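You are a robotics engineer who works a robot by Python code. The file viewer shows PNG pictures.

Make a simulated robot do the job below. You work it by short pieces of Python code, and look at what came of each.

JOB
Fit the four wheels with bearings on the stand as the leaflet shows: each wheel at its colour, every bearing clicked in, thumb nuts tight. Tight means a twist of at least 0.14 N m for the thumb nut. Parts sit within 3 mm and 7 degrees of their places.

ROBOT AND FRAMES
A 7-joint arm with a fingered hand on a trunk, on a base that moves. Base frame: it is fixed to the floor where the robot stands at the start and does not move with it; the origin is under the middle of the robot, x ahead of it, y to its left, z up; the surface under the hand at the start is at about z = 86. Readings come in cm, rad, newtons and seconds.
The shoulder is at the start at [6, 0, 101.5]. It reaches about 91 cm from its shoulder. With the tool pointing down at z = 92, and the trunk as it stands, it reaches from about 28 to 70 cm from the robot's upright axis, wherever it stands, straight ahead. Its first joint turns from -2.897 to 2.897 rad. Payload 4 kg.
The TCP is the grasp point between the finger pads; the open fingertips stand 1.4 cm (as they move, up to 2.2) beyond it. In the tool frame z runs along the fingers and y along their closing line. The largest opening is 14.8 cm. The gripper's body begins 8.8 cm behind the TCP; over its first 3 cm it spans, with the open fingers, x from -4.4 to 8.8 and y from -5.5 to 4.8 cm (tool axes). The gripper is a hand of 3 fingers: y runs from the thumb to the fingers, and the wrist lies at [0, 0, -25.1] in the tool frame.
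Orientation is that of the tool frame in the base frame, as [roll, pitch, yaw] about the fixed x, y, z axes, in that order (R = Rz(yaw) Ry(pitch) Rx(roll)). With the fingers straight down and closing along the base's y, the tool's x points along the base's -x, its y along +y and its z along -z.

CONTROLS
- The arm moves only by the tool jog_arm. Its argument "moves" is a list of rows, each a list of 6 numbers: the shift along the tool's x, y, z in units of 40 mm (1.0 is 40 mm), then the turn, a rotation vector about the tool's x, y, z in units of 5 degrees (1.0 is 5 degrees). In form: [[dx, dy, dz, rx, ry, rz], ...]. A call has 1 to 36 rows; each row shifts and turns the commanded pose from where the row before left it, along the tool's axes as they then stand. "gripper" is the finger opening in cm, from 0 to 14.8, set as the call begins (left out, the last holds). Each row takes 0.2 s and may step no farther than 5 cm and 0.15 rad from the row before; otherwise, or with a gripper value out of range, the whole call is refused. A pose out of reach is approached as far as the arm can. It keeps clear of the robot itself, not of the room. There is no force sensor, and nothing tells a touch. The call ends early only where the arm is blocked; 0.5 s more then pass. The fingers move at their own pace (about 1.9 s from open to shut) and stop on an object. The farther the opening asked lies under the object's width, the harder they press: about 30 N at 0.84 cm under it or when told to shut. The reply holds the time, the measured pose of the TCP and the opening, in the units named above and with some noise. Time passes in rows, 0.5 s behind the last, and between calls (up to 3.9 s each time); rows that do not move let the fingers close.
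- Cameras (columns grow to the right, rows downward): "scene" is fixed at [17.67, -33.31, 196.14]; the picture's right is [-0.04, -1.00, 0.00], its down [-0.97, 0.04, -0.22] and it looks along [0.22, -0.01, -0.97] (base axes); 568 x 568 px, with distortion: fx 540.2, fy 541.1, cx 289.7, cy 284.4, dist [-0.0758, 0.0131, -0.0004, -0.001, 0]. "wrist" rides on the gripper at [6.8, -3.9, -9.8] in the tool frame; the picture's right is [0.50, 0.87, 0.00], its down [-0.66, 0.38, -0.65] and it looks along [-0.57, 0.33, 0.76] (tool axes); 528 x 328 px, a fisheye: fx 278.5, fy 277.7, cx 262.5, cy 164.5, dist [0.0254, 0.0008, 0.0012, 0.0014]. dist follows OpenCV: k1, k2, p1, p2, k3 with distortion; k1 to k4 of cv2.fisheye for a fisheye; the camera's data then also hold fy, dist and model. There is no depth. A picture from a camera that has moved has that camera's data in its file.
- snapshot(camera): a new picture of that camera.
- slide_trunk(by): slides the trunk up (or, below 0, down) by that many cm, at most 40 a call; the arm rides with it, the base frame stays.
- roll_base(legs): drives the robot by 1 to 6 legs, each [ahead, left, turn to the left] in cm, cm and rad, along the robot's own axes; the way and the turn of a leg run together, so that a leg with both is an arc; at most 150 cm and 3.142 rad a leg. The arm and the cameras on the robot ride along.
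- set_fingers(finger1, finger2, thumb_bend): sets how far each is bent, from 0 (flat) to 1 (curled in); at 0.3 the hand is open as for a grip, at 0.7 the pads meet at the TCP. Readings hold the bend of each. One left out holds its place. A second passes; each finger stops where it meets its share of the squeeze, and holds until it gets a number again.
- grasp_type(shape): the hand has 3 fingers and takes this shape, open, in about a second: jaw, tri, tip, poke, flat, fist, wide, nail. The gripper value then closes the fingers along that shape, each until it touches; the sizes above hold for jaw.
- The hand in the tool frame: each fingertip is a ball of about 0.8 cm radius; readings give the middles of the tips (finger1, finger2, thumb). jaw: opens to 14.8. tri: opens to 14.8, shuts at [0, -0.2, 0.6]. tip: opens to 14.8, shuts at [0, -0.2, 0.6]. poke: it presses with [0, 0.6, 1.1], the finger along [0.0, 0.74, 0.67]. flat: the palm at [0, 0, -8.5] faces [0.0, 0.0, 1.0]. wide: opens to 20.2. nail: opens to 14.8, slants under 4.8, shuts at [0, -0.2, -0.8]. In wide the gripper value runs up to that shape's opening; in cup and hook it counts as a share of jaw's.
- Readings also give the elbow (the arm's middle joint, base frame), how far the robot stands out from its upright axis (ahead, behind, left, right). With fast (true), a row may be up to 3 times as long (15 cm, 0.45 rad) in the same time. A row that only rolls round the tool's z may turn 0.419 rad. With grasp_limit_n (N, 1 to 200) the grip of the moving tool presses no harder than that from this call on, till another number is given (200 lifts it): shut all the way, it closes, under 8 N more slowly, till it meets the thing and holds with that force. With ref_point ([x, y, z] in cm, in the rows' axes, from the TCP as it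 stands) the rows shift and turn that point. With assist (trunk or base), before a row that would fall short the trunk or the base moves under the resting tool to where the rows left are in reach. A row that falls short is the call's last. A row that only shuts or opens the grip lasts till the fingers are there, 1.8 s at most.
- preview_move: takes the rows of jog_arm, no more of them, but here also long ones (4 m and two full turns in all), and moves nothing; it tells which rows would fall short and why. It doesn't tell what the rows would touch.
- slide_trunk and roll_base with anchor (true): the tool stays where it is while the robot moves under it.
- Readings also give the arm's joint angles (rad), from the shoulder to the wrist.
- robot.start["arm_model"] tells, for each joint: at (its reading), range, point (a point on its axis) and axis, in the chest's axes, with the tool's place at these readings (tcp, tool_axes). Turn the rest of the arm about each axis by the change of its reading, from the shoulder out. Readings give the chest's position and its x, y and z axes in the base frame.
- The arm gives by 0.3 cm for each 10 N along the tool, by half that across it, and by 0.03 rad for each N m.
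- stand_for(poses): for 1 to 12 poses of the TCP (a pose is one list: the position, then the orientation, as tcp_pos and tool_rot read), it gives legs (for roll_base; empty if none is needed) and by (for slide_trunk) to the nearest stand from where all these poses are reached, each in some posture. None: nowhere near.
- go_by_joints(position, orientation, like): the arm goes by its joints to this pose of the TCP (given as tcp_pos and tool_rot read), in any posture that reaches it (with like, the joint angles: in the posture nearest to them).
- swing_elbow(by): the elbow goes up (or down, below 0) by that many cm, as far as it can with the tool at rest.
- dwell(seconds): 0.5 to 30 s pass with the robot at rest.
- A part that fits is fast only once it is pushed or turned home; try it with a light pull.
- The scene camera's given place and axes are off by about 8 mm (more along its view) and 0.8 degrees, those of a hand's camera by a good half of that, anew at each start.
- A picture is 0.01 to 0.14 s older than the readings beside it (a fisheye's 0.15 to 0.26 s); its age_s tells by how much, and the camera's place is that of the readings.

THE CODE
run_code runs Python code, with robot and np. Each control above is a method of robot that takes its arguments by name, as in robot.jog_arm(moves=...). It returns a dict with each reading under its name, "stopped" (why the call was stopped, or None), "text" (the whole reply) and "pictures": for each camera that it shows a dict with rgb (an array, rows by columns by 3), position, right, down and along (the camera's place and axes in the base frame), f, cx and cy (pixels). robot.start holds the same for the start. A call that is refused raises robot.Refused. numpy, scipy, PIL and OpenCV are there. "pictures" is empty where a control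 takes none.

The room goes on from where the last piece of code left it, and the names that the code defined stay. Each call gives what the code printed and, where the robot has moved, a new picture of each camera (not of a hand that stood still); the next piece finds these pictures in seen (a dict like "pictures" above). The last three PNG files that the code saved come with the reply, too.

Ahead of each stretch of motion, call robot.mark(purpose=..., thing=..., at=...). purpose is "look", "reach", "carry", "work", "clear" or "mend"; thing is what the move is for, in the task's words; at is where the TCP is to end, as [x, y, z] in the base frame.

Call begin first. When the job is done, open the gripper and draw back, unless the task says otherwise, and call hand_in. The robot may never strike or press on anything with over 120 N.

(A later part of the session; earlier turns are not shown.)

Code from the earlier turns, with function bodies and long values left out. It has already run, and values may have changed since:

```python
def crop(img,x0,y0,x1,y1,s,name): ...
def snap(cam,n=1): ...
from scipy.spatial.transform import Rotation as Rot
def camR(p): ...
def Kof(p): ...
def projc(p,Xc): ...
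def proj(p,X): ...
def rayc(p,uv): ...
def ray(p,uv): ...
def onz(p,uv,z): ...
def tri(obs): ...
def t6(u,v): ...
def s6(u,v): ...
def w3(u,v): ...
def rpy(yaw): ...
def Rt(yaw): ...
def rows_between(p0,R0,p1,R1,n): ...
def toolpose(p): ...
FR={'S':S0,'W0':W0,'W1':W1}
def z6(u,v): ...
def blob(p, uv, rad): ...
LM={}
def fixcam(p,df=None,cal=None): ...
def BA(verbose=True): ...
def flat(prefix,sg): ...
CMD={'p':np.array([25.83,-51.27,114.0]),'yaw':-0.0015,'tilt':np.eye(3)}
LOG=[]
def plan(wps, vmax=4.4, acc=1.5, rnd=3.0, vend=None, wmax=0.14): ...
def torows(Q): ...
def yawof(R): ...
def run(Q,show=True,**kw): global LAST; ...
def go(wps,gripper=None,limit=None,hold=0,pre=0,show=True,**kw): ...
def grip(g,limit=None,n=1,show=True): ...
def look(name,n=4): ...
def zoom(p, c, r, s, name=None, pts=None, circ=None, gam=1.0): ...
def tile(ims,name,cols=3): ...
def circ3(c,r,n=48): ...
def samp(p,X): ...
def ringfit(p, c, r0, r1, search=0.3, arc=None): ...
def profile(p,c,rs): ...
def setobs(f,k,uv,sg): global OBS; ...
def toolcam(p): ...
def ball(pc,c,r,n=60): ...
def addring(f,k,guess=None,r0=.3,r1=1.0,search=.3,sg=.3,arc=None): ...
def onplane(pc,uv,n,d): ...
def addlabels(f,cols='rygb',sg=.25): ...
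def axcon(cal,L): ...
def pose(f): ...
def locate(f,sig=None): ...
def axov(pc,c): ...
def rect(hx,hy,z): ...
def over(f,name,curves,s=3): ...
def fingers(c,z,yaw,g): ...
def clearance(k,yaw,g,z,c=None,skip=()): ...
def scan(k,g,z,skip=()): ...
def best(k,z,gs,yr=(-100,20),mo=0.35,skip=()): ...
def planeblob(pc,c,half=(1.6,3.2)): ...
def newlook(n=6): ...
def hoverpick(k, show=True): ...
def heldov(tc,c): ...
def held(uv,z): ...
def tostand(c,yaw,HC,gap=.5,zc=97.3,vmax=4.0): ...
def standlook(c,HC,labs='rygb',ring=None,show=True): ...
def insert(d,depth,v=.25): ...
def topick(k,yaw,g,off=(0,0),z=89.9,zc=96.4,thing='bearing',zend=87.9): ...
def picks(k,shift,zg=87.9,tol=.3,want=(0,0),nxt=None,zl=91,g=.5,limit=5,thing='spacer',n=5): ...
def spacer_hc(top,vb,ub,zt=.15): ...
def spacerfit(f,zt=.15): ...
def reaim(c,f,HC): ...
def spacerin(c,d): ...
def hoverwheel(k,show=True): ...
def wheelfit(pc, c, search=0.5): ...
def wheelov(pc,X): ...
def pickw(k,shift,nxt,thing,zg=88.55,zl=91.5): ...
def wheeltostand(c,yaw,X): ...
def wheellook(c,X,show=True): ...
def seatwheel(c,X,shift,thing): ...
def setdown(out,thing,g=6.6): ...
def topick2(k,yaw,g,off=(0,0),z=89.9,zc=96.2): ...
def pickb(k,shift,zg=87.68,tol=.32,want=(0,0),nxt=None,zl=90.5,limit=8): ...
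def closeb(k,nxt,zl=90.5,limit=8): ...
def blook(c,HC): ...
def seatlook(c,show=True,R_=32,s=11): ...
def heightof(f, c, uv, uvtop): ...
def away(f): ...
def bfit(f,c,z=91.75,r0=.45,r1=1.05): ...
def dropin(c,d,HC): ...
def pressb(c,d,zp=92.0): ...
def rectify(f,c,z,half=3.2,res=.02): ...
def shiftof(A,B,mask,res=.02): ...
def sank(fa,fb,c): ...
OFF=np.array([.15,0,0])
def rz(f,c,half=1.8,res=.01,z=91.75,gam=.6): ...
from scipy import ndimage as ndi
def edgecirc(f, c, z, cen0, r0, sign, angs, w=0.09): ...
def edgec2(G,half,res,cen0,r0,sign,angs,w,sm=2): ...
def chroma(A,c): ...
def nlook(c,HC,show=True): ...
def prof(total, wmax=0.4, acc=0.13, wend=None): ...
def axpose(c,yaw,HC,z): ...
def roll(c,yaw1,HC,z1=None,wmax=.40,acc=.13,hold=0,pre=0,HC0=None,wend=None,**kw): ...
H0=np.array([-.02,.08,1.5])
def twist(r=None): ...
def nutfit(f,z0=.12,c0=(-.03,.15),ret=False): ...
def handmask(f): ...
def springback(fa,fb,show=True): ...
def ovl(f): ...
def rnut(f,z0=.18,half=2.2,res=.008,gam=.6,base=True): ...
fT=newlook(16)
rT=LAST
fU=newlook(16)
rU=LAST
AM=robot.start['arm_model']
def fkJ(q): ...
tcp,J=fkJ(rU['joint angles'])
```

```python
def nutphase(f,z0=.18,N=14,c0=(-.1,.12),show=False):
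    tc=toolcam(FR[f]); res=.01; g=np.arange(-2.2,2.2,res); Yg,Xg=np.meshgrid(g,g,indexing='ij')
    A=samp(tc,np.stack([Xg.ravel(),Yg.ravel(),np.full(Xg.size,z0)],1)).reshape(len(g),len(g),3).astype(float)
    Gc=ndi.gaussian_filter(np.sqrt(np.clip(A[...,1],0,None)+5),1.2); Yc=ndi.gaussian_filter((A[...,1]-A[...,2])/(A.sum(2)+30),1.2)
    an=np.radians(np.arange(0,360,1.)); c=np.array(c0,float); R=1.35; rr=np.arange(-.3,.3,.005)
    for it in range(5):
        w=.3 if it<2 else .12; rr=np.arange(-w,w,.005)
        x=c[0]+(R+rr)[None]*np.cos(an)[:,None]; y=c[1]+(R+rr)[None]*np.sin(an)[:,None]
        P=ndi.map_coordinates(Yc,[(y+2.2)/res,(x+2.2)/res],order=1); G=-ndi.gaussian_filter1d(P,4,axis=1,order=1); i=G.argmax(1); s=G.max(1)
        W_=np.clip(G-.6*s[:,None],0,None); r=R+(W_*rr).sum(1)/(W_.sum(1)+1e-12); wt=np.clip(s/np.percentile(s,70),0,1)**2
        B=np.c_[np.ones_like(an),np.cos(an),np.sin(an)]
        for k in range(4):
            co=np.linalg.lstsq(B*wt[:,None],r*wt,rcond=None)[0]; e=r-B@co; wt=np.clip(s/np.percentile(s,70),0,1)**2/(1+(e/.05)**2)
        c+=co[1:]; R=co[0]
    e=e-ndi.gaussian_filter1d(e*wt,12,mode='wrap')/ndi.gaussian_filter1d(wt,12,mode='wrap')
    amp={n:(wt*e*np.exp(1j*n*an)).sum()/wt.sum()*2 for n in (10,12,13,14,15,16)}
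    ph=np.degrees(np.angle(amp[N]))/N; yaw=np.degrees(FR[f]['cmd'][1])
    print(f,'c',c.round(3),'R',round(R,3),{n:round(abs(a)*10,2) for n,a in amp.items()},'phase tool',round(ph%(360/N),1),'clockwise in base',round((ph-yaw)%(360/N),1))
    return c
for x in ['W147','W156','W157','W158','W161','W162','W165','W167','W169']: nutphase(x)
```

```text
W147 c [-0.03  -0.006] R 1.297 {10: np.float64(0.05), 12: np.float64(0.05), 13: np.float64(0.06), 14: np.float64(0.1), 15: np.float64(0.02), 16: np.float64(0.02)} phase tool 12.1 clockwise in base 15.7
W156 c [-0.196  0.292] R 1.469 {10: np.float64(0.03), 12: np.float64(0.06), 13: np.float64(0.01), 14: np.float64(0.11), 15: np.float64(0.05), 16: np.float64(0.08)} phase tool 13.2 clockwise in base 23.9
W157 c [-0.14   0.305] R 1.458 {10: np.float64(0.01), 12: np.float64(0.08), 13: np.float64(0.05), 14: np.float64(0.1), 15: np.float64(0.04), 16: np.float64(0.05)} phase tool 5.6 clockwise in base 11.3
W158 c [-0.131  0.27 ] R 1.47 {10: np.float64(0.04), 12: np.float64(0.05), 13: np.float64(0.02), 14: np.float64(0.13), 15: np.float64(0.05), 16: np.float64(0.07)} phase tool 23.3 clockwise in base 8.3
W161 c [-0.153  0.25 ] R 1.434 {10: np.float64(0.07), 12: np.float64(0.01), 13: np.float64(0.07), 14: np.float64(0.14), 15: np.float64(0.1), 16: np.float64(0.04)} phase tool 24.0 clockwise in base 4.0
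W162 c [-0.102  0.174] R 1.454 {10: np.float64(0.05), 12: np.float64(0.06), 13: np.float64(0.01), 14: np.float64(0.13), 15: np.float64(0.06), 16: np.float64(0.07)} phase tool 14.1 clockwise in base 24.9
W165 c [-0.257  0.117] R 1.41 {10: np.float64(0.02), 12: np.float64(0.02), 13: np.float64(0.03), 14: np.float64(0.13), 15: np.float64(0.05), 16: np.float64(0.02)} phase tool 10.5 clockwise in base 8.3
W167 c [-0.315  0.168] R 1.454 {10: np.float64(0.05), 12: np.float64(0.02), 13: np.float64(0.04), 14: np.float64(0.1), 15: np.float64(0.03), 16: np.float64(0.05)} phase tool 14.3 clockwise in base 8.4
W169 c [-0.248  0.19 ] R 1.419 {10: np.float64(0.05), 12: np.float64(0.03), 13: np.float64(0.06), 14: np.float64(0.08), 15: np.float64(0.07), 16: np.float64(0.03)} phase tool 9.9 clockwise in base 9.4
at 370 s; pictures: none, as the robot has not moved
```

```python
topick('n_b',np.radians(-65),3.7,z=90.2,thing='thumb nut',zend=88.0)
d=hoverpick('n_b')
for c in 'ygb':
    o=[]
    for a0,a1 in [(10,-345),(15,-355),(20,-362),(25,-368)]:
        Q=[axpose(c,np.radians(-40),H0,96)]+[axpose(c,np.radians(a),H0,93.3) for a in [a0]+list(np.linspace(a0,a1,17))+list(np.linspace(a1,a0,17))]
        o.append((a0,a1,robot.preview_move(moves=torows(np.array(Q)))['text'].split('\n')[0][:110]))
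    print(c,o)
```

```text
t=372.9 n=16 cmd [ 50.51 -17.76  90.2 ] yaw -65.0 | tcp-cmd [ 0.15 -0.   -0.09] [-1.6  1.   3.9] 
   gap 3.73 tips [[2.33, 1.26, 0.62], [-2.28, 1.24, 0.61], [0.09, -2.75, 0.65]] bend [0.6, 0.6, 0.6] q [-0.747, 0.775, -0.899, 1.899, 0.796, 0.874, -1.007] chest [0.62, -20.76, 111.57] stopped None
W170 n_b seen at [ 50.622 -17.722  87.777] fit 1.1 tool [ 50.601 -17.715  90.04 ] -cmd [ 0.091  0.041 -0.16 ] part-tool [ 0.021 -0.007 -2.263]
y [(10, -345, 'every row is in reach'), (15, -355, 'every row is in reach'), (20, -362, 'every row is in reach'), (25, -368, 'would fall short: row 19, 20 (row 19: joint 7 at its end (1 is at the shoulder); short by 0.0 cm and 0.14 rad;')]
g [(10, -345, 'every row is in reach'), (15, -355, 'every row is in reach'), (20, -362, 'would fall short: row 19, 20 (row 19: joint 7 at its end (1 is at the shoulder); short by 0.0 cm and 0.087 rad'), (25, -368, 'would fall short: row 19, 20 (row 19: joint 7 at its end (1 is at the shoulder); short by 0.1 cm and 0.192 rad')]
b [(10, -345, 'every row is in reach'), (15, -355, 'would fall short: row 19, 20 (row 19: joint 7 at its end (1 is at the shoulder); short by 0.1 cm and 0.105 rad'), (20, -362, 'would fall short: row 19, 20, 21 (row 19: joint 7 at its end (1 is at the shoulder); short by 0.0 cm and 0.244'), (25, -368, 'would fall short: row 19, 20, 21 (row 19: joint 7 at its end (1 is at the shoulder); short by 0.1 cm and 0.332')]
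at 373 s; pictures: scene, wrist, z.png
```

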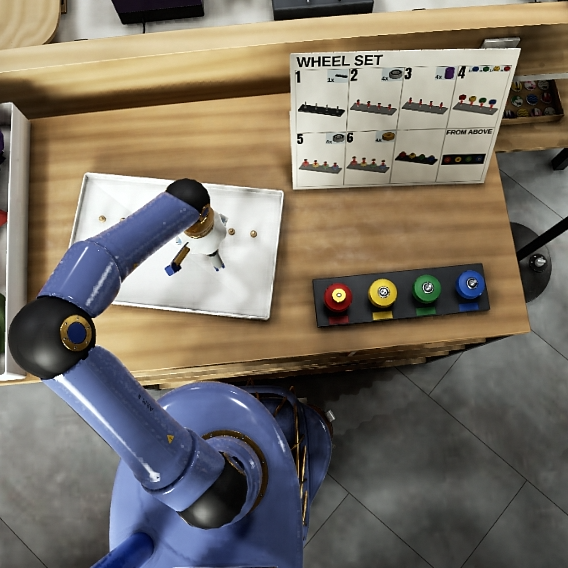

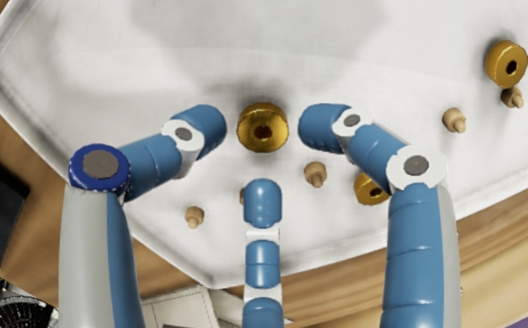

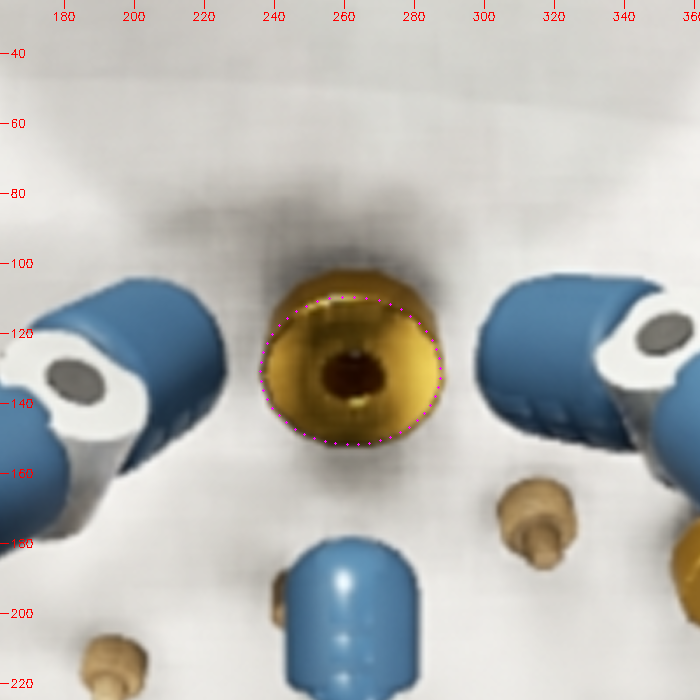

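```python
f=picks('n_b',d[:2]+[.04,.03],zg=87.92,g=1.0,limit=7,thing='thumb nut',nxt=[39.9,-52.3,94.7],n=3)
tc=toolcam(FR[f]); zoom(FR[f],(263,155),36,9,'z.png',gam=.8,circ=[proj(tc,circ3(np.array([-.1,.15,.2]),1.3)),proj(tc,circ3(np.array([-.1,.15,.2]),.42))])
```

```text
t=374.2 n=6 cmd [ 50.57 -17.73  87.92] yaw -65.0 | tcp-cmd [0.23 0.02 0.2 ] [0.7 1.  3.9] 
   gap 3.75 tips [[2.33, 1.26, 0.62], [-2.28, 1.24, 0.61], [0.09, -2.75, 0.65]] bend [0.6, 0.6, 0.6] q [-0.717, 0.808, -0.852, 1.902, 0.833, 0.831, -1.028] chest [0.59, -20.76, 111.58] stopped None
W171 n_b seen at [ 50.453 -17.643  87.777] fit 0.77 tool [ 50.667 -17.744  87.813] -cmd [ 0.095 -0.01  -0.107] part-tool [-0.214  0.1   -0.037]
t=375.4 n=3 cmd [ 50.57 -17.73  87.92] yaw -65.0 | tcp-cmd [0.19 0.   0.12] [0.7 1.  3.9] 
   gap 2.46 tips [[1.67, 1.04, 0.51], [-1.59, 0.7, 0.46], [-0.01, -1.88, 0.56]] bend [0.64, 0.65, 0.63] q [-0.717, 0.808, -0.852, 1.902, 0.833, 0.829, -1.03] chest [0.61, -20.75, 111.56] stopped None
t=376.9 n=6 cmd [ 50.57 -17.73  91.  ] yaw -65.0 | tcp-cmd [0.21 0.05 0.03] [-1.2  0.1  3.9] 
   gap 2.45 tips [[1.67, 1.04, 0.51], [-1.59, 0.7, 0.46], [-0.01, -1.88, 0.56]] bend [0.64, 0.65, 0.63] q [-0.761, 0.761, -0.92, 1.895, 0.782, 0.894, -0.998] chest [0.67, -20.81, 111.49] stopped None
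at 377 s; pictures: scene, wrist, z.png
```

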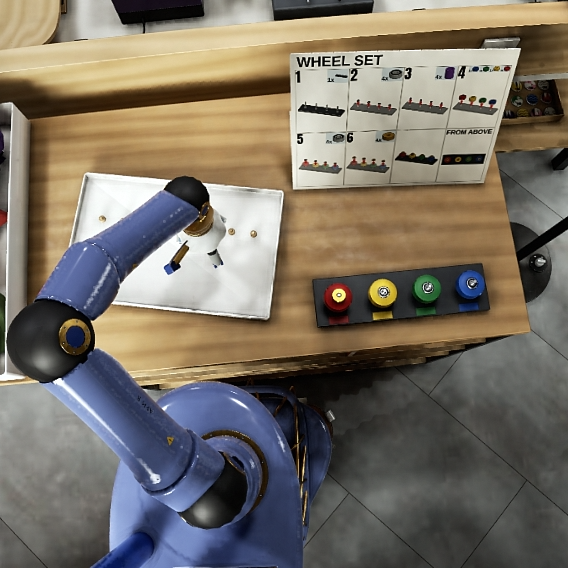

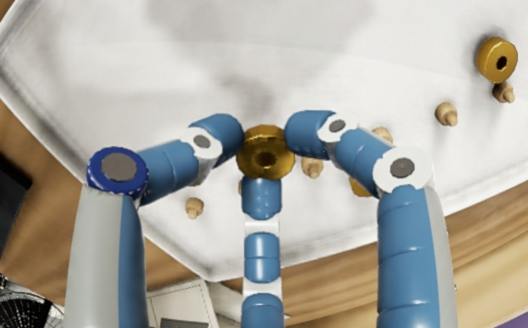

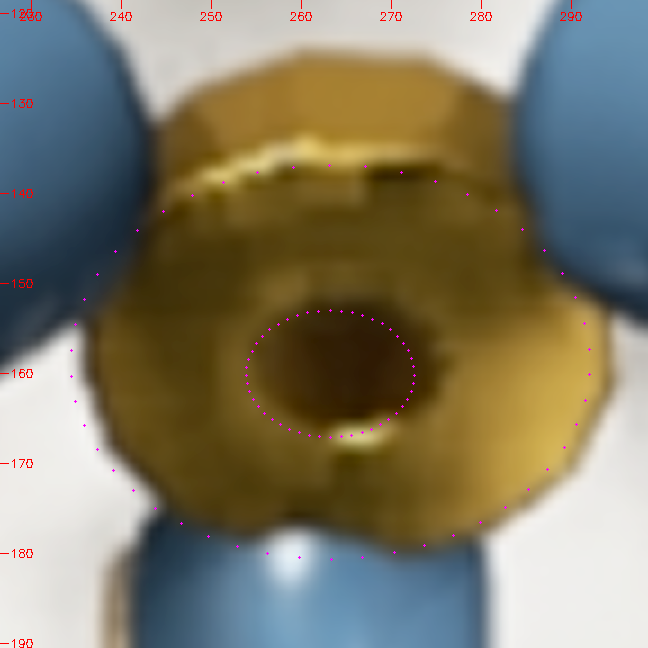

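```python
m=held((265.3,158.6),0.2); HC=np.r_[m[:2],1.5]; print(HC); OFFS=np.array([.27,-.05,0])
tostand('y',np.radians(18),HC,gap=.45,zc=96.4); f,d=nlook('y',HC)
```

```text
[0.029 0.184 1.5  ]
t=380.4 n=17 cmd [ 39.7 -52.4  95.1] yaw 18.0 | tcp-cmd [ 0.34  0.08 -0.02] [ 2.2  4.9 -2.6] 
   gap 2.36 tips [[1.58, 0.99, 0.54], [-1.66, 0.84, 0.48], [-0.01, -1.88, 0.56]] bend [0.64, 0.65, 0.63] q [0.351, 0.564, -0.525, 1.798, 0.353, 0.878, -2.922] chest [0.67, -20.82, 111.44] stopped None
W174 tool [ 40.043 -52.438  95.283] -cmd [ 0.345 -0.034  0.184] tilt [ 0.2  4.4 -2.7] res {'lab_r': [0.2, 0.8], 'lab_y': [-0.1, -0.6]}
axle-part (base) [-0.069 -0.016 -0.634]
at 380 s; pictures: scene, wrist, z.png
```

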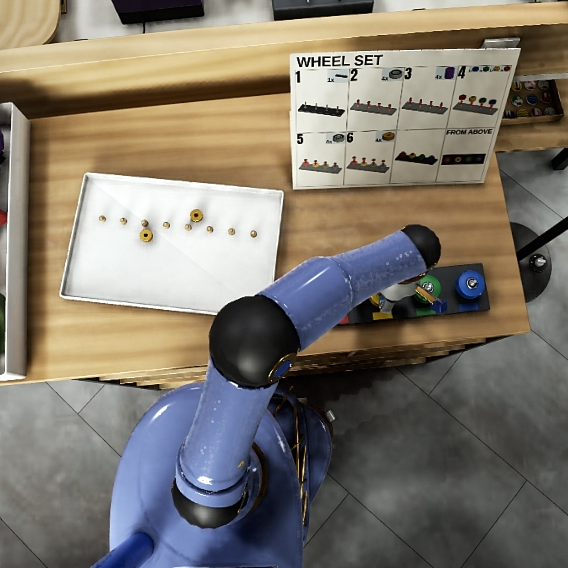

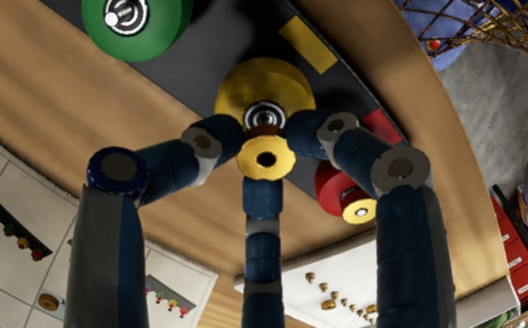

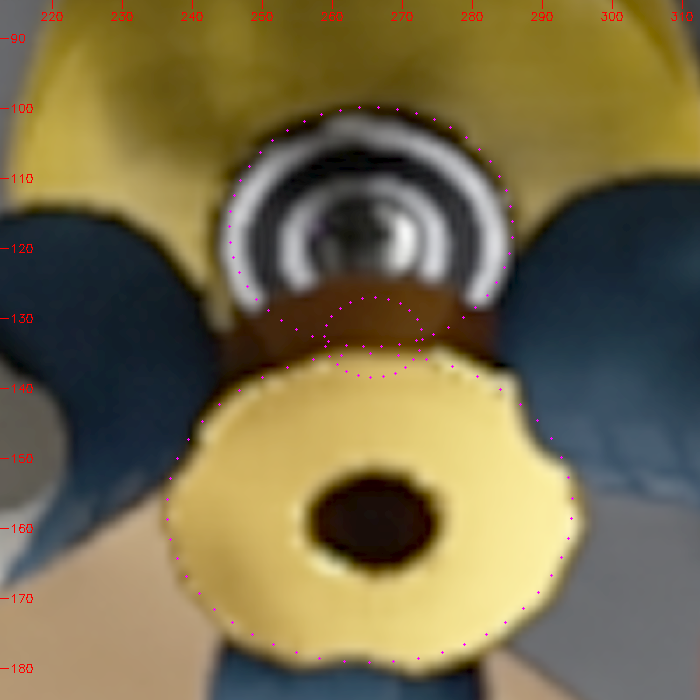

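```python
def axle_in_tool(f,c,zt=None):
    tc=toolcam(FR[f]); zt=(FR[f]['cmd'][0][2]-91.7) if zt is None else zt
    a=np.arctan2(-3.9,6.8); X,uv,cst=ringfit(tc,np.array([0,.15,zt]),.55,1.05,.36,arc=(a-1.75,a+1.75)); return X,uv,cst
for x,c in (('W150','r'),(f,'y')): print(x,axle_in_tool(x,c))
m=held((266,158.8),0.2); HC=np.r_[m[:2],1.5]; X,uv,cst=axle_in_tool(f,'y'); print(HC,'axle-nut base',Rt(CMD['yaw'])@np.r_[(X-HC)[:2],0]); reaim('y',f,HC)
```

```text
W150 (array([-0.254,  0.275,  3.398]), array([263.752, 124.72 ]), np.float64(0.8300449335582296))
W174 (array([0.024, 0.171, 3.399]), array([264.658, 120.189]), np.float64(0.79395106621648))
[0.034 0.217 1.5  ] axle-nut base [ 0.024 -0.041  0.   ]
d [-0.054 -0.046 -0.634]
at 380 s; pictures: none, as the robot has not moved
```

```python
def nuton(c,dxy,HC):
    a=LM[f'ax_{c}_top']; robot.mark(purpose='work',thing='thumb nut',at=[float(a[0]),float(a[1]),93.2])
    p=CMD['p']+np.r_[dxy,0]; Y=CMD['yaw']; z0=93.15+HC[2]
    r=go([(p[0],p[1],z0+.2,Y,.25),(p[0],p[1],z0-.5,Y,.25)],rnd=0,vend=.25)
    if r['tcp_pos'][2]-CMD['p'][2]>.3: print('HELD UP'); return nlook(c,HC)
    go([(p[0],p[1],z0-1.28,Y,.3)],hold=0)
    return nlook(c,HC)
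f,d=nuton('y',[-.04,-.06],HC)
```

```text
t=381.8 n=4 cmd [ 39.66 -52.46  94.15] yaw 18.0 | tcp-cmd [ 0.25 -0.1   0.01] [ 0.7 -4.  -1.6] 
   gap 2.4 tips [[1.58, 0.99, 0.54], [-1.66, 0.84, 0.48], [-0.01, -1.88, 0.56]] bend [0.64, 0.65, 0.63] q [0.461, 0.553, -0.386, 1.808, 0.274, 0.831, -2.866] chest [0.68, -20.81, 111.47] stopped None
t=382.7 n=3 cmd [ 39.66 -52.46  93.37] yaw 18.0 | tcp-cmd [ 0.18 -0.06  0.29] [-1.2 -4.6 -1.6] 
   gap 2.47 tips [[1.65, 1.08, 0.55], [-1.76, 0.87, 0.46], [-0.04, -1.73, 0.37]] bend [0.64, 0.65, 0.64] q [0.496, 0.557, -0.34, 1.812, 0.25, 0.812, -2.847] chest [0.63, -20.79, 111.54] stopped None
skip r 3.87 False
W175 tool [ 39.956 -52.489  93.554] -cmd [ 0.299 -0.025  0.184] tilt [-1.4 -2.8 -2.4] res {'lab_y': [-0.1, 0.0]}
axle-part (base) [0.022 0.007 1.096]
at 383 s; pictures: scene, wrist, z.png
```

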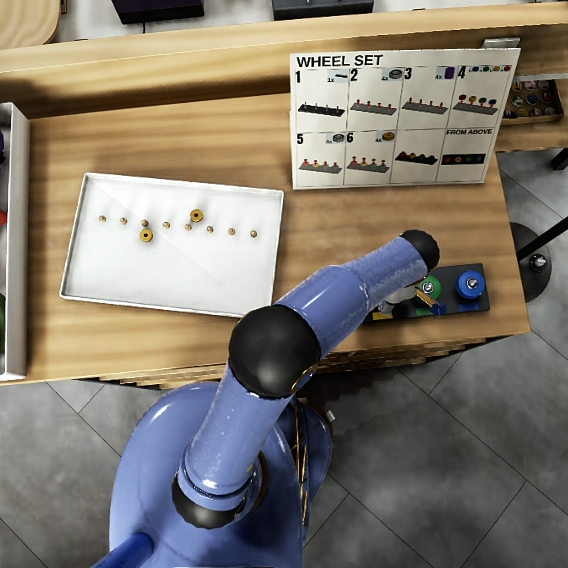

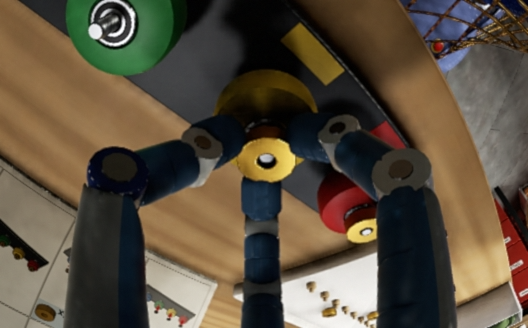

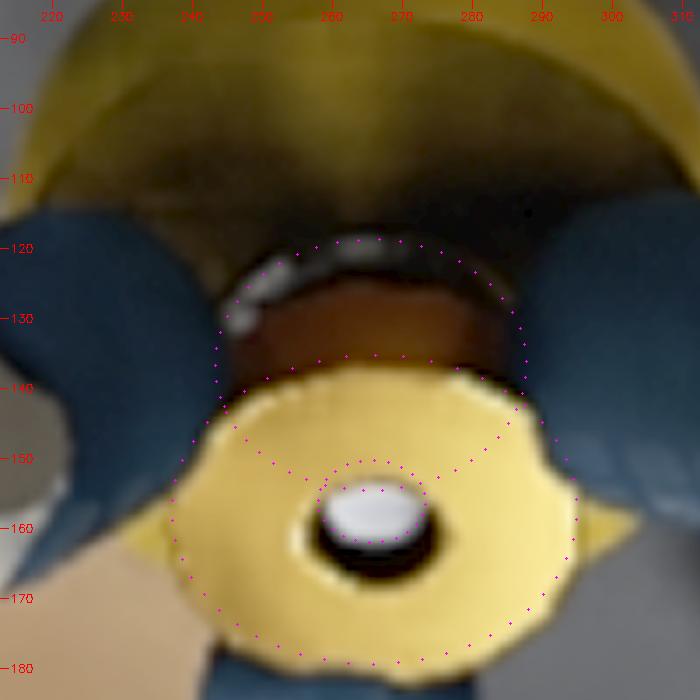

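```python
OFFS=np.array([.27,-.03,0]); H0=np.array([-.02,.06,1.5]); H1=np.array([-.03,.10,1.5])
def rundown(c,HC,a0,a1,total=1045):
    done=np.degrees(CMD['yaw'])-a1; fs=[]
    r=roll(c,np.radians(a1),HC,z1=93.27,wmax=.40)
    if r['stopped']: return
    zs=[(93.38,93.27),(93.27,93.17)]
    for i,(za,zb) in enumerate(zs):
        r=roll(c,np.radians(a0),H0,z1=za,gripper=3.5,pre=1,wmax=.41,acc=.16)
        f=newlook(6); fs.append(f); v,pr=nutfit(f,za-93.27+.12*i)
        if r['stopped']: return
        e=max(a1,a0-(total-done)); done+=a0-e
        r=roll(c,np.radians(e),H1,z1=zb,gripper=1.0,grasp_limit_n=9,pre=2,wmax=.40)
        print('turned',round(done),'twist',np.round(twist(),1))
        if r['stopped'] or twist()[0]<-3.5: break
    f=newlook(6); fs.append(f); tile([zoom(FR[x],(264,155),45,5,gam=.6) for x in fs],'z.png'); return done
done=rundown('y',np.array([.02,.2,1.5]),18,-352)
```

```text
t=387.0 n=19 cmd [ 39.66 -52.45  93.27] yaw -352.0 | tcp-cmd [ 0.33 -0.13  0.06] [-4.4 -1.6  6. ] 
   gap 2.32 tips [[1.76, 1.06, 0.58], [-1.51, 0.88, 0.49], [-0.07, -1.74, 0.52]] bend [0.64, 0.65, 0.64] q [-0.134, 1.21, -1.466, 1.815, 1.241, 1.386, 2.934] chest [0.59, -20.74, 111.51] stopped None
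t=392.0 n=19 cmd [ 39.61 -52.32  93.38] yaw 18.0 | tcp-cmd [ 0.38 -0.02  0.02] [2.5 4.  6.4] 
   gap 3.38 tips [[2.23, 1.19, 0.6], [-2.23, 1.28, 0.57], [-0.06, -2.59, 0.58]] bend [0.6, 0.61, 0.61] q [0.511, 0.56, -0.316, 1.81, 0.229, 0.81, -2.834] chest [0.63, -20.75, 111.48] stopped None
W176 nut centre [-0.097  0.266] R 1.376 phase(tool) 27.8 conf 1.02 tip out -0.118
t=397.1 n=21 cmd [ 39.6  -52.36  93.27] yaw -352.0 | tcp-cmd [ 0.29 -0.06  0.04] [-4.  -4.6 -1. ] 
   gap 2.24 tips [[1.6, 0.82, 0.39], [-1.64, 1.0, 0.48], [0.05, -1.72, 0.43]] bend [0.65, 0.64, 0.64] q [-0.134, 1.206, -1.464, 1.819, 1.241, 1.382, 2.941] chest [0.53, -20.8, 111.39] stopped None
turned 740 twist [-0.9 -1. ]
t=402.1 n=19 cmd [ 39.61 -52.32  93.27] yaw 18.0 | tcp-cmd [ 0.28  0.02 -0.09] [-2.1  1.4  3.4] 
   gap 3.58 tips [[2.17, 1.27, 0.59], [-2.18, 1.15, 0.51], [0.04, -2.54, 0.62]] bend [0.6, 0.61, 0.6] q [0.489, 0.565, -0.34, 1.813, 0.248, 0.806, -2.841] chest [0.61, -20.67, 111.47] stopped None
W177 nut centre [-0.017  0.232] R 1.391 phase(tool) 23.8 conf 1.036 tip out -0.025
t=406.5 n=18 cmd [ 39.7  -52.32  93.17] yaw -287.0 | tcp-cmd [0.18 0.02 0.06] [ 1.4  1.2 -1.5] 
   gap 2.5 tips [[1.63, 1.05, 0.49], [-1.62, 0.87, 0.5], [0.0, -1.66, 0.48]] bend [0.64, 0.65, 0.64] q [-0.112, 1.086, -1.347, 1.813, 1.131, 1.265, 1.864] chest [0.57, -20.76, 111.48] stopped None
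turned 1045 twist [ 1.5 -1.5]
at 406 s; pictures: scene, wrist, z.png
```

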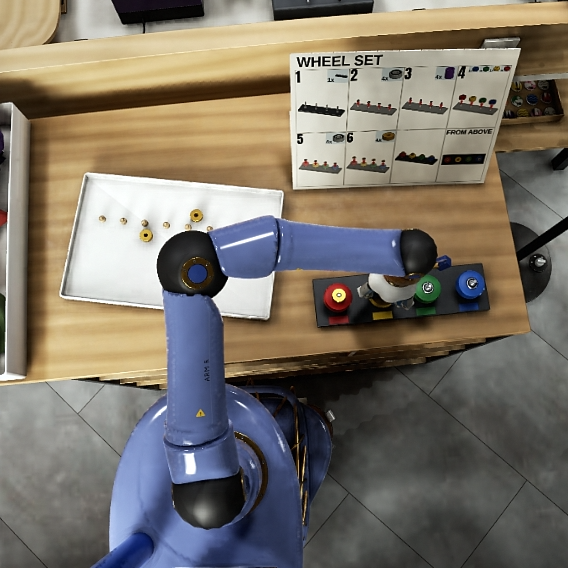

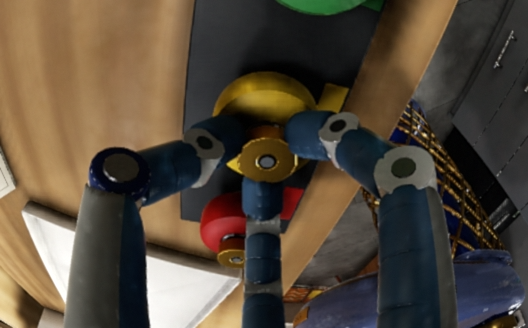

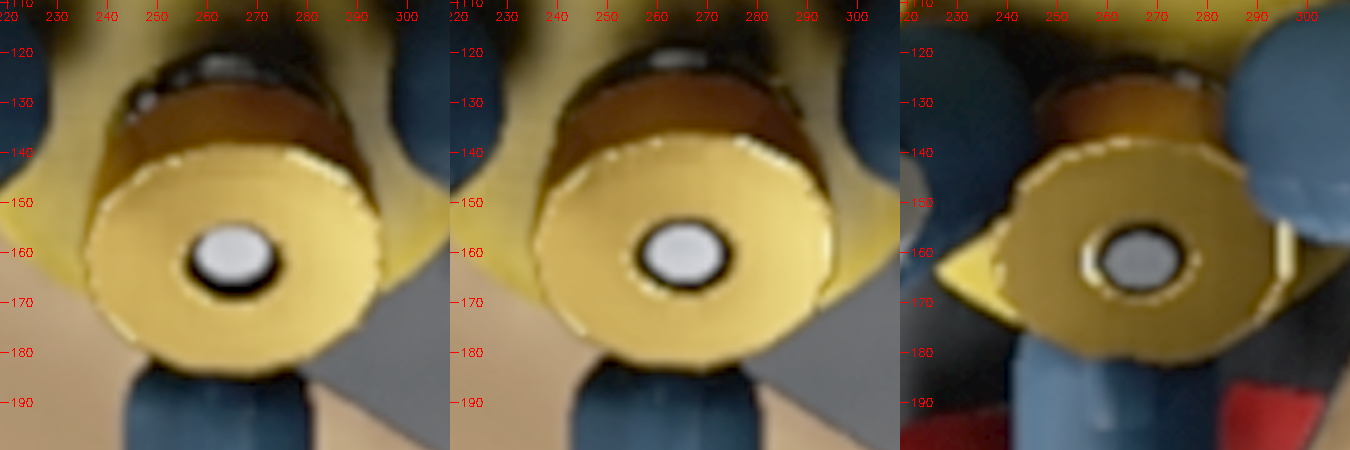

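```python
roll('y',np.radians(-353),H1,z1=93.15,wmax=.16,acc=.08,gripper=1.0,grasp_limit_n=22,hold=1)
fT=newlook(16); rT=LAST; print(twist()); nutphase(fT); tile([rnut(x,gam=.55) for x in ('W178',fT)],'z.png')
```

```text
t=409.0 n=10 cmd [ 39.6  -52.36  93.15] yaw -353.0 | tcp-cmd [0.38 0.03 0.06] [-0.7  0.9  7.4] 
   gap 2.38 tips [[1.86, 0.43, 0.4], [-1.2, 1.1, 0.39], [-0.02, -1.67, 0.52]] bend [0.65, 0.66, 0.64] q [-0.133, 1.199, -1.454, 1.812, 1.229, 1.377, 2.957] chest [0.65, -20.77, 111.36] stopped None
(np.float64(-10.059826362252863), np.float64(7.419901441512518))
W179 c [-0.065  0.257] R 1.435 {10: np.float64(0.09), 12: np.float64(0.13), 13: np.float64(0.02), 14: np.float64(0.11), 15: np.float64(0.07), 16: np.float64(0.05)} phase tool 13.6 clockwise in base 6.6
at 409 s; pictures: scene, wrist, z.png
```

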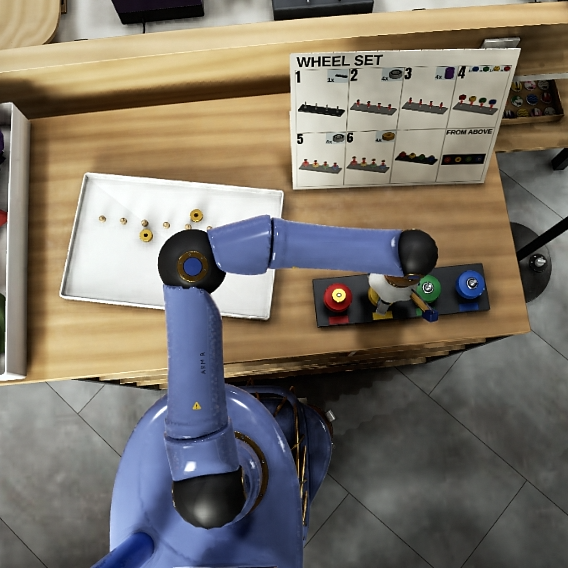

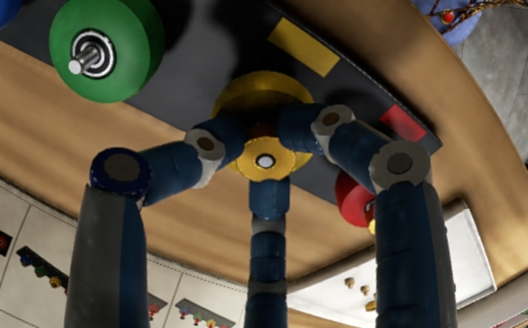

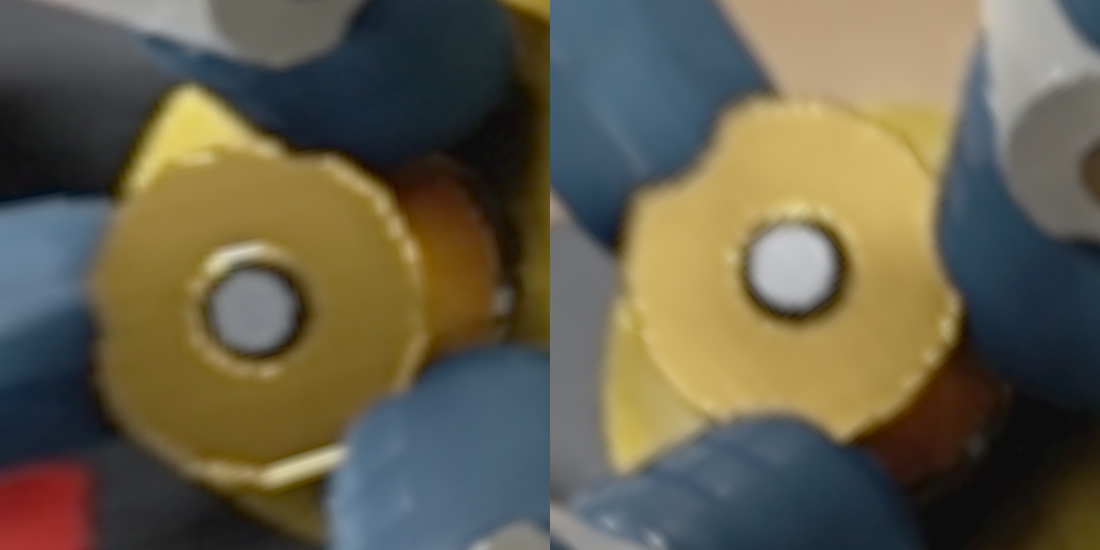

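```python
def letgo(c):
    global fU,rU
    a=LM[f'ax_{c}_top']; robot.mark(purpose='clear',thing='thumb nut',at=[float(a[0]),float(a[1]),96.4])
    grip(3.7,n=1); fU=newlook(16); rU=LAST
    print(np.array(rU['joint angles'])-rT['joint angles'],twist())
    x=springback(fT,fU); print('twist N m',round(-x[2]/30,3)); nutphase(fU); return x
x=letgo('y'); tile([ovl(fU)],'z.png')
```

```text
t=410.8 n=1 cmd [ 39.6  -52.36  93.15] yaw -353.0 | tcp-cmd [0.43 0.08 0.03] [1.3 2.2 0.4] 
   gap 3.86 tips [[2.4, 1.5, 0.55], [-2.28, 1.25, 0.62], [-0.09, -2.56, 0.58]] bend [0.59, 0.6, 0.6] q [-0.133, 1.199, -1.454, 1.81, 1.229, 1.381, 2.964] chest [0.67, -20.77, 111.36] stopped None
[ 0.     0.     0.    -0.002  0.     0.004  0.007] (np.float64(0.41944832175137253), np.float64(0.4180130680361628))
W179 W180 n 40201 far 3279 rot mrad [ 2.33  0.52 -5.23] shift mm [ 0.72  0.64 -0.38] +- [0.16 0.17 0.12] rms 12.4 5.16
twist N m 0.174
W180 c [0.    0.201] R 1.433 {10: np.float64(0.06), 12: np.float64(0.1), 13: np.float64(0.09), 14: np.float64(0.04), 15: np.float64(0.03), 16: np.float64(0.03)} phase tool 22.2 clockwise in base 15.2
at 411 s; pictures: scene, wrist, z.png
```

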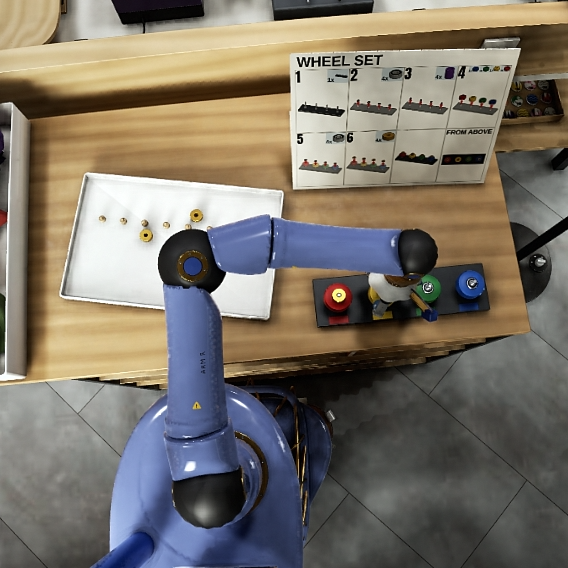

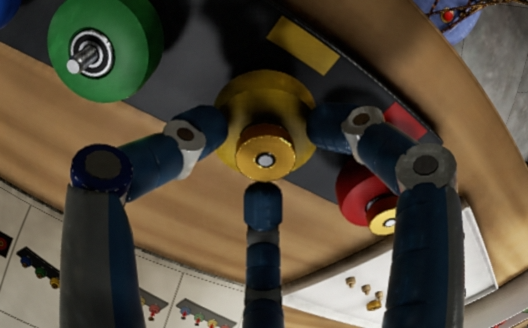

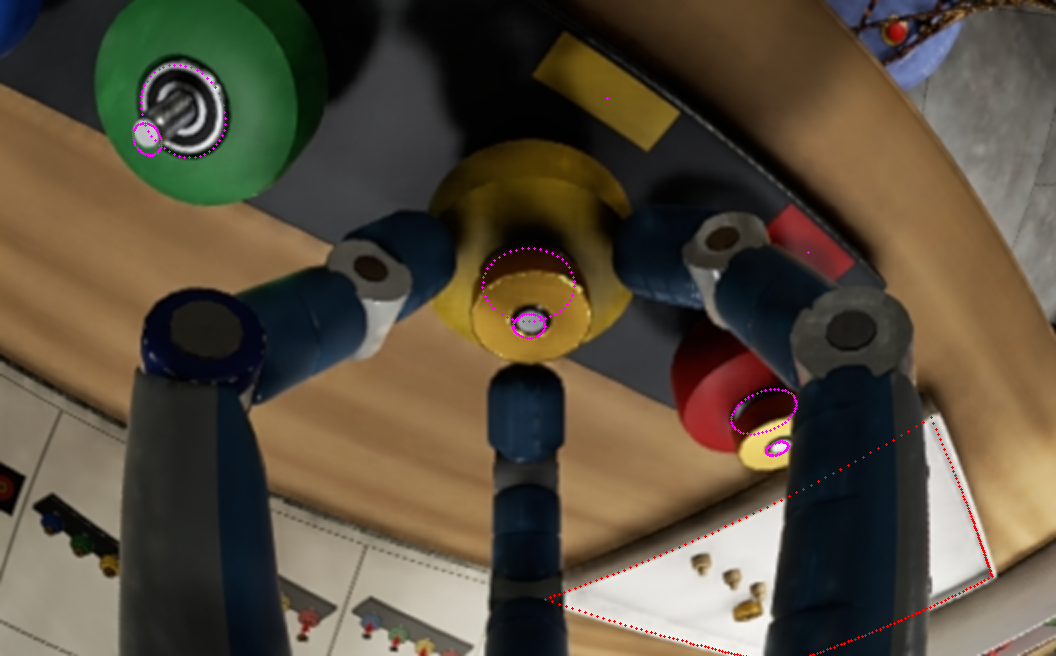

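```python
a=LM['ax_y_top']; robot.mark(purpose='work',thing='thumb nut',at=[float(a[0]),float(a[1]),93.15])
OFFS=np.array([.33,0,0])
roll('y',np.radians(-315),H0,z1=93.15,wmax=.3,acc=.16)
roll('y',np.radians(-345),H1,z1=93.13,wmax=.13,acc=.07,gripper=1.0,grasp_limit_n=32,pre=2,hold=1)
fT=newlook(16); rT=LAST; print(twist())
x=letgo('y'); tile([rnut(x,gam=.55) for x in ('W180',fT,fU)],'z.png')
```

```text
t=412.0 n=4 cmd [ 39.58 -52.34  93.15] yaw -315.0 | tcp-cmd [ 0.34  0.06 -0.04] [3.2 0.4 3.2] 
   gap 3.77 tips [[2.33, 1.42, 0.67], [-2.28, 1.25, 0.62], [-0.09, -2.56, 0.58]] bend [0.6, 0.6, 0.6] q [-0.12, 1.138, -1.393, 1.813, 1.18, 1.314, 2.32] chest [0.54, -20.81, 111.52] stopped None
t=414.0 n=8 cmd [ 39.55 -52.39  93.13] yaw -345.0 | tcp-cmd [ 0.6  -0.06  0.19] [-2.9  4.4 17.8] 
   gap 1.69 tips [[2.14, 0.55, 0.62], [-1.14, 1.02, 0.53], [-0.03, -1.55, 0.59]] bend [0.63, 0.67, 0.66] q [-0.134, 1.189, -1.447, 1.805, 1.216, 1.367, 2.822] chest [0.69, -20.78, 111.53] stopped None
(np.float64(-9.505128102236917), np.float64(17.797206593776846))
t=415.5 n=1 cmd [ 39.55 -52.39  93.13] yaw -345.0 | tcp-cmd [ 0.41 -0.02 -0.11] [-2.3  2.5  5.8] 
   gap 4.04 tips [[2.39, 1.44, 0.64], [-2.54, 1.44, 0.53], [-0.02, -2.67, 0.58]] bend [0.59, 0.59, 0.59] q [-0.133, 1.189, -1.443, 1.815, 1.222, 1.363, 2.822] chest [0.56, -20.77, 111.37] stopped None
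[ 0.001  0.     0.004  0.01   0.006 -0.004  0.   ] (np.float64(0.3633551158959018), np.float64(5.795649201501884))
W181 W182 n 40142 far 6461 rot mrad [  0.89   0.66 -26.45] shift mm [-3.85 -0.51 -2.45] +- [0.32 0.32 0.31] rms 26.42 8.55
twist N m 0.882
W182 c [-0.213  0.244] R 1.468 {10: np.float64(0.09), 12: np.float64(0.08), 13: np.float64(0.16), 14: np.float64(0.07), 15: np.float64(0.07), 16: np.float64(0.03)} phase tool 7.0 clockwise in base 17.7
at 416 s; pictures: scene, wrist, z.png
```

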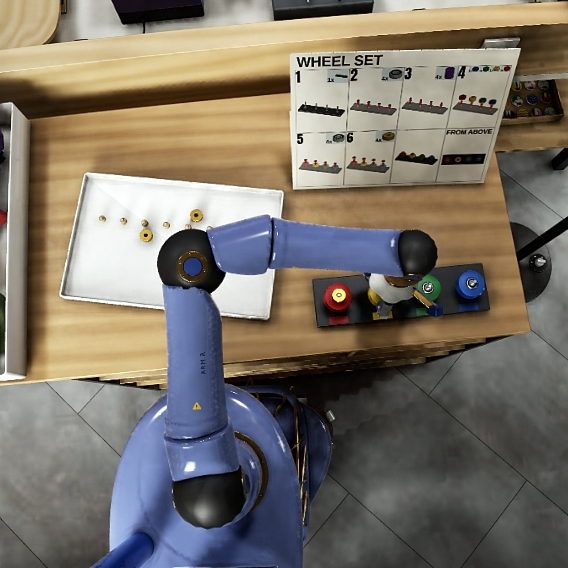

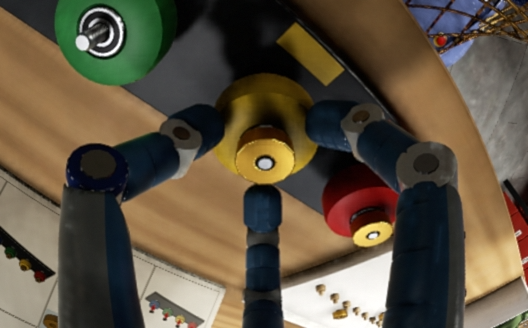

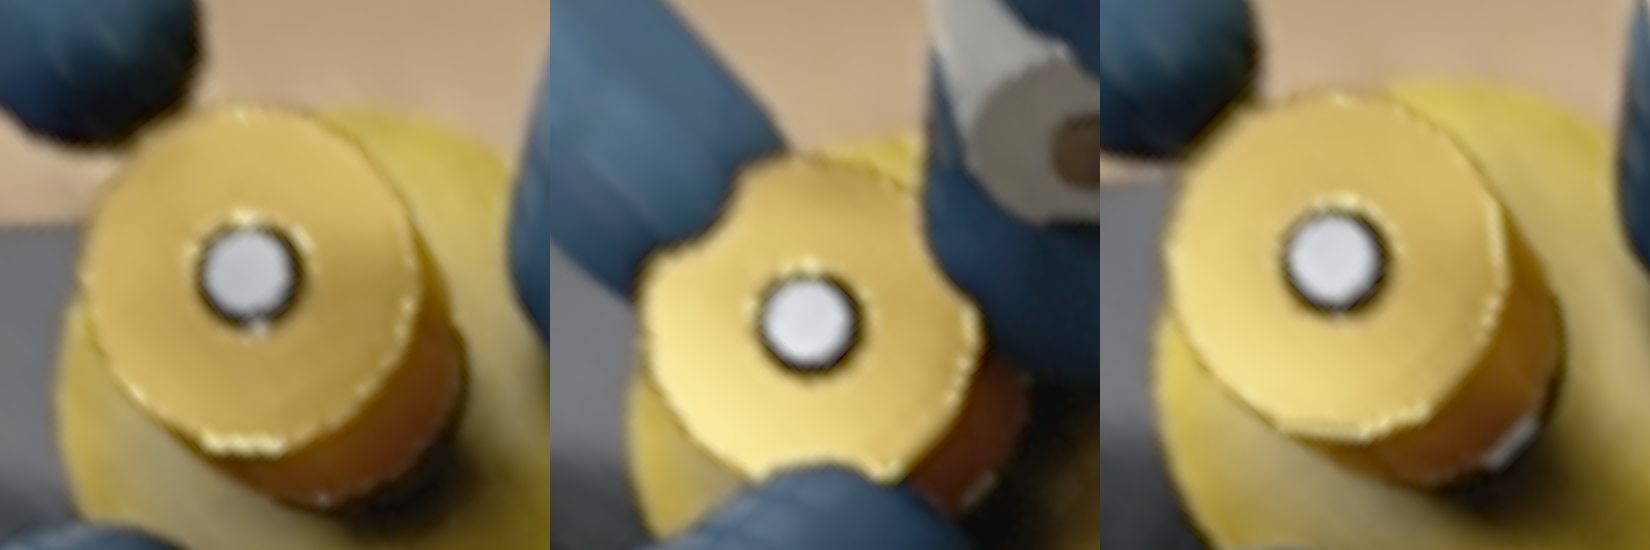

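```python
scan('n_c',3.6,87.95); scan('n_d',3.6,87.95)
def topick2(k,yaw,g,z=90.2,zc=96.4):
    b=LM[k]-OFF; robot.mark(purpose='reach',thing='thumb nut',at=[float(LM[k][0]),float(LM[k][1]),88.0]); p=CMD['p']; y0=CMD['yaw']
    dv=b[:2]-p[:2]; L=np.linalg.norm(dv); m=p[:2]+dv/L*max(L*.6,min(L*.9,(abs(p[1]+43.3)+6)*L/abs(dv[1])))
    Q=plan([(p[0],p[1],zc,y0),(m[0],m[1],zc,y0),(b[0],b[1],z+2.5,y0),(b[0],b[1],z,y0,1.2)],vmax=3.6,acc=1.0,rnd=[.7,4,1.5])
    n=len(Q); i0,i1=1,n-3; w=np.minimum(1,np.minimum(np.arange(1,i1-i0+1),np.arange(i1-i0,0,-1))/3); s=np.r_[np.zeros(i0),np.cumsum(w)/w.sum(),np.ones(n-i1)]
    Q[:,3]=y0+(yaw-y0)*s; print(n,'rows, max turn',np.abs(np.diff(Q[:,3])).max().round(2))
    pv=robot.preview_move(moves=torows(Q))['text'].split('\n')[0]; print(pv)
    if 'every row' not in pv or np.abs(np.diff(Q[:,3])).max()>.42: return None
    return run(list(Q)+[Q[-1]]*2,gripper=g,fast=True)
r=topick2('n_c',np.radians(-80),3.6)
if r: d=hoverpick('n_c')
```

```text
n_c 3.6 -100:-0.14p4 -90:0.30p4 -80:0.73p4 -70:0.52p3 -60:0.21p3 -50:0.06p3 -40:0.07p4 -30:-0.35p4 -20:-0.60p4 -10:-0.92p4 0:-0.82p4 10:-0.52p4
n_d 3.6 -100:0.50p6 -90:0.62p5 -80:0.72p5 -70:0.82p6 -60:0.38p6 -50:-0.05p6 -40:-0.45p6 -30:-0.73p6 -20:-0.92p6 -10:-0.61p6 0:-0.36p6 10:0.06p6
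17 rows, max turn 0.42
every row is in reach
at 416 s; pictures: scene, wrist
```

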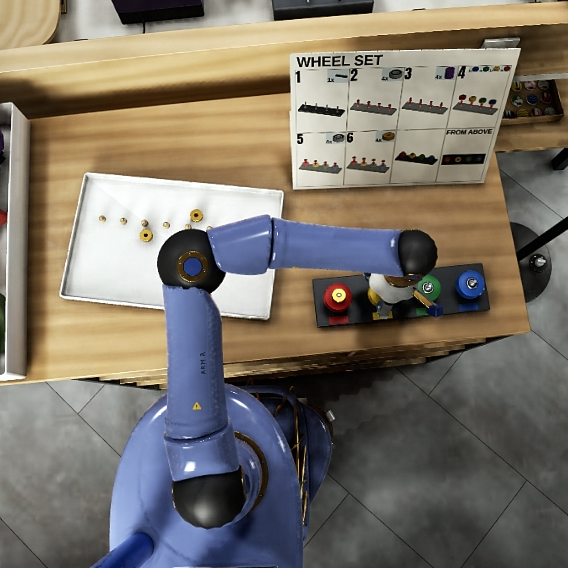

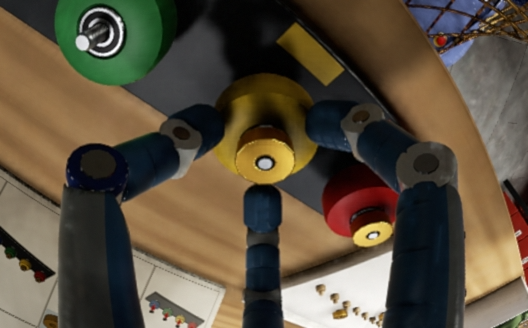

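```python
def topick2(k,yaw,g,z=90.2,zc=96.4,vmax=2.8):
    b=LM[k]-OFF; robot.mark(purpose='reach',thing='thumb nut',at=[float(LM[k][0]),float(LM[k][1]),88.0]); p=CMD['p']; y0=CMD['yaw']
    dv=b[:2]-p[:2]; L=np.linalg.norm(dv); m=p[:2]+dv/L*max(L*.6,min(L*.9,(abs(p[1]+43.3)+6)*L/abs(dv[1])))
    Q=plan([(p[0],p[1],zc,y0),(m[0],m[1],zc,y0),(b[0],b[1],z+2.5,y0),(b[0],b[1],z,y0,1.2)],vmax=vmax,acc=1.0,rnd=[.7,4,1.5])
    n=len(Q); i0,i1=1,n-2; w=np.minimum(1,np.minimum(np.arange(1,i1-i0+1),np.arange(i1-i0,0,-1))/3); s=np.r_[np.zeros(i0),np.cumsum(w)/w.sum(),np.ones(n-i1)]
    Q[:,3]=y0+(yaw-y0)*s; print(n,'rows, max turn',np.abs(np.diff(Q[:,3])).max().round(2)); print(Q[:6].round(1).tolist())
    pv=robot.preview_move(moves=torows(Q))['text'].split('\n')[0]; print(pv)
    if 'every row' not in pv or np.abs(np.diff(Q[:,3])).max()>.36: return None
    return run(list(Q)+[Q[-1]]*2,gripper=g,fast=True)
r=topick2('n_c',np.radians(-78),3.6)
if r: d=hoverpick('n_c')
```

```text
20 rows, max turn 0.31
[[39.5, -52.4, 93.9, -6.0], [39.5, -52.4, 95.6, -5.9], [40.5, -50.5, 96.4, -5.7], [41.7, -48.1, 96.4, -5.4], [42.9, -45.6, 96.4, -5.1], [44.2, -43.1, 96.4, -4.8]]
every row is in reach
t=420.1 n=22 cmd [ 58.48 -14.44  90.2 ] yaw -78.0 | tcp-cmd [ 0.28  0.17 -0.1 ] [ 2.1 -0.2  3.8] 
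   gap 3.58 tips [[2.2, 1.32, 0.57], [-2.21, 1.29, 0.62], [0.01, -2.55, 0.58]] bend [0.6, 0.61, 0.6] q [-0.562, 0.866, -0.675, 1.527, 0.618, 0.97, -0.511] chest [0.56, -20.76, 111.34] stopped None
W183 n_c seen at [ 58.611 -14.43   87.778] fit 1.82 tool [ 58.739 -14.262  90.103] -cmd [ 0.262  0.177 -0.097] part-tool [-0.127 -0.168 -2.325]
at 420 s; pictures: scene, wrist, z.png
```

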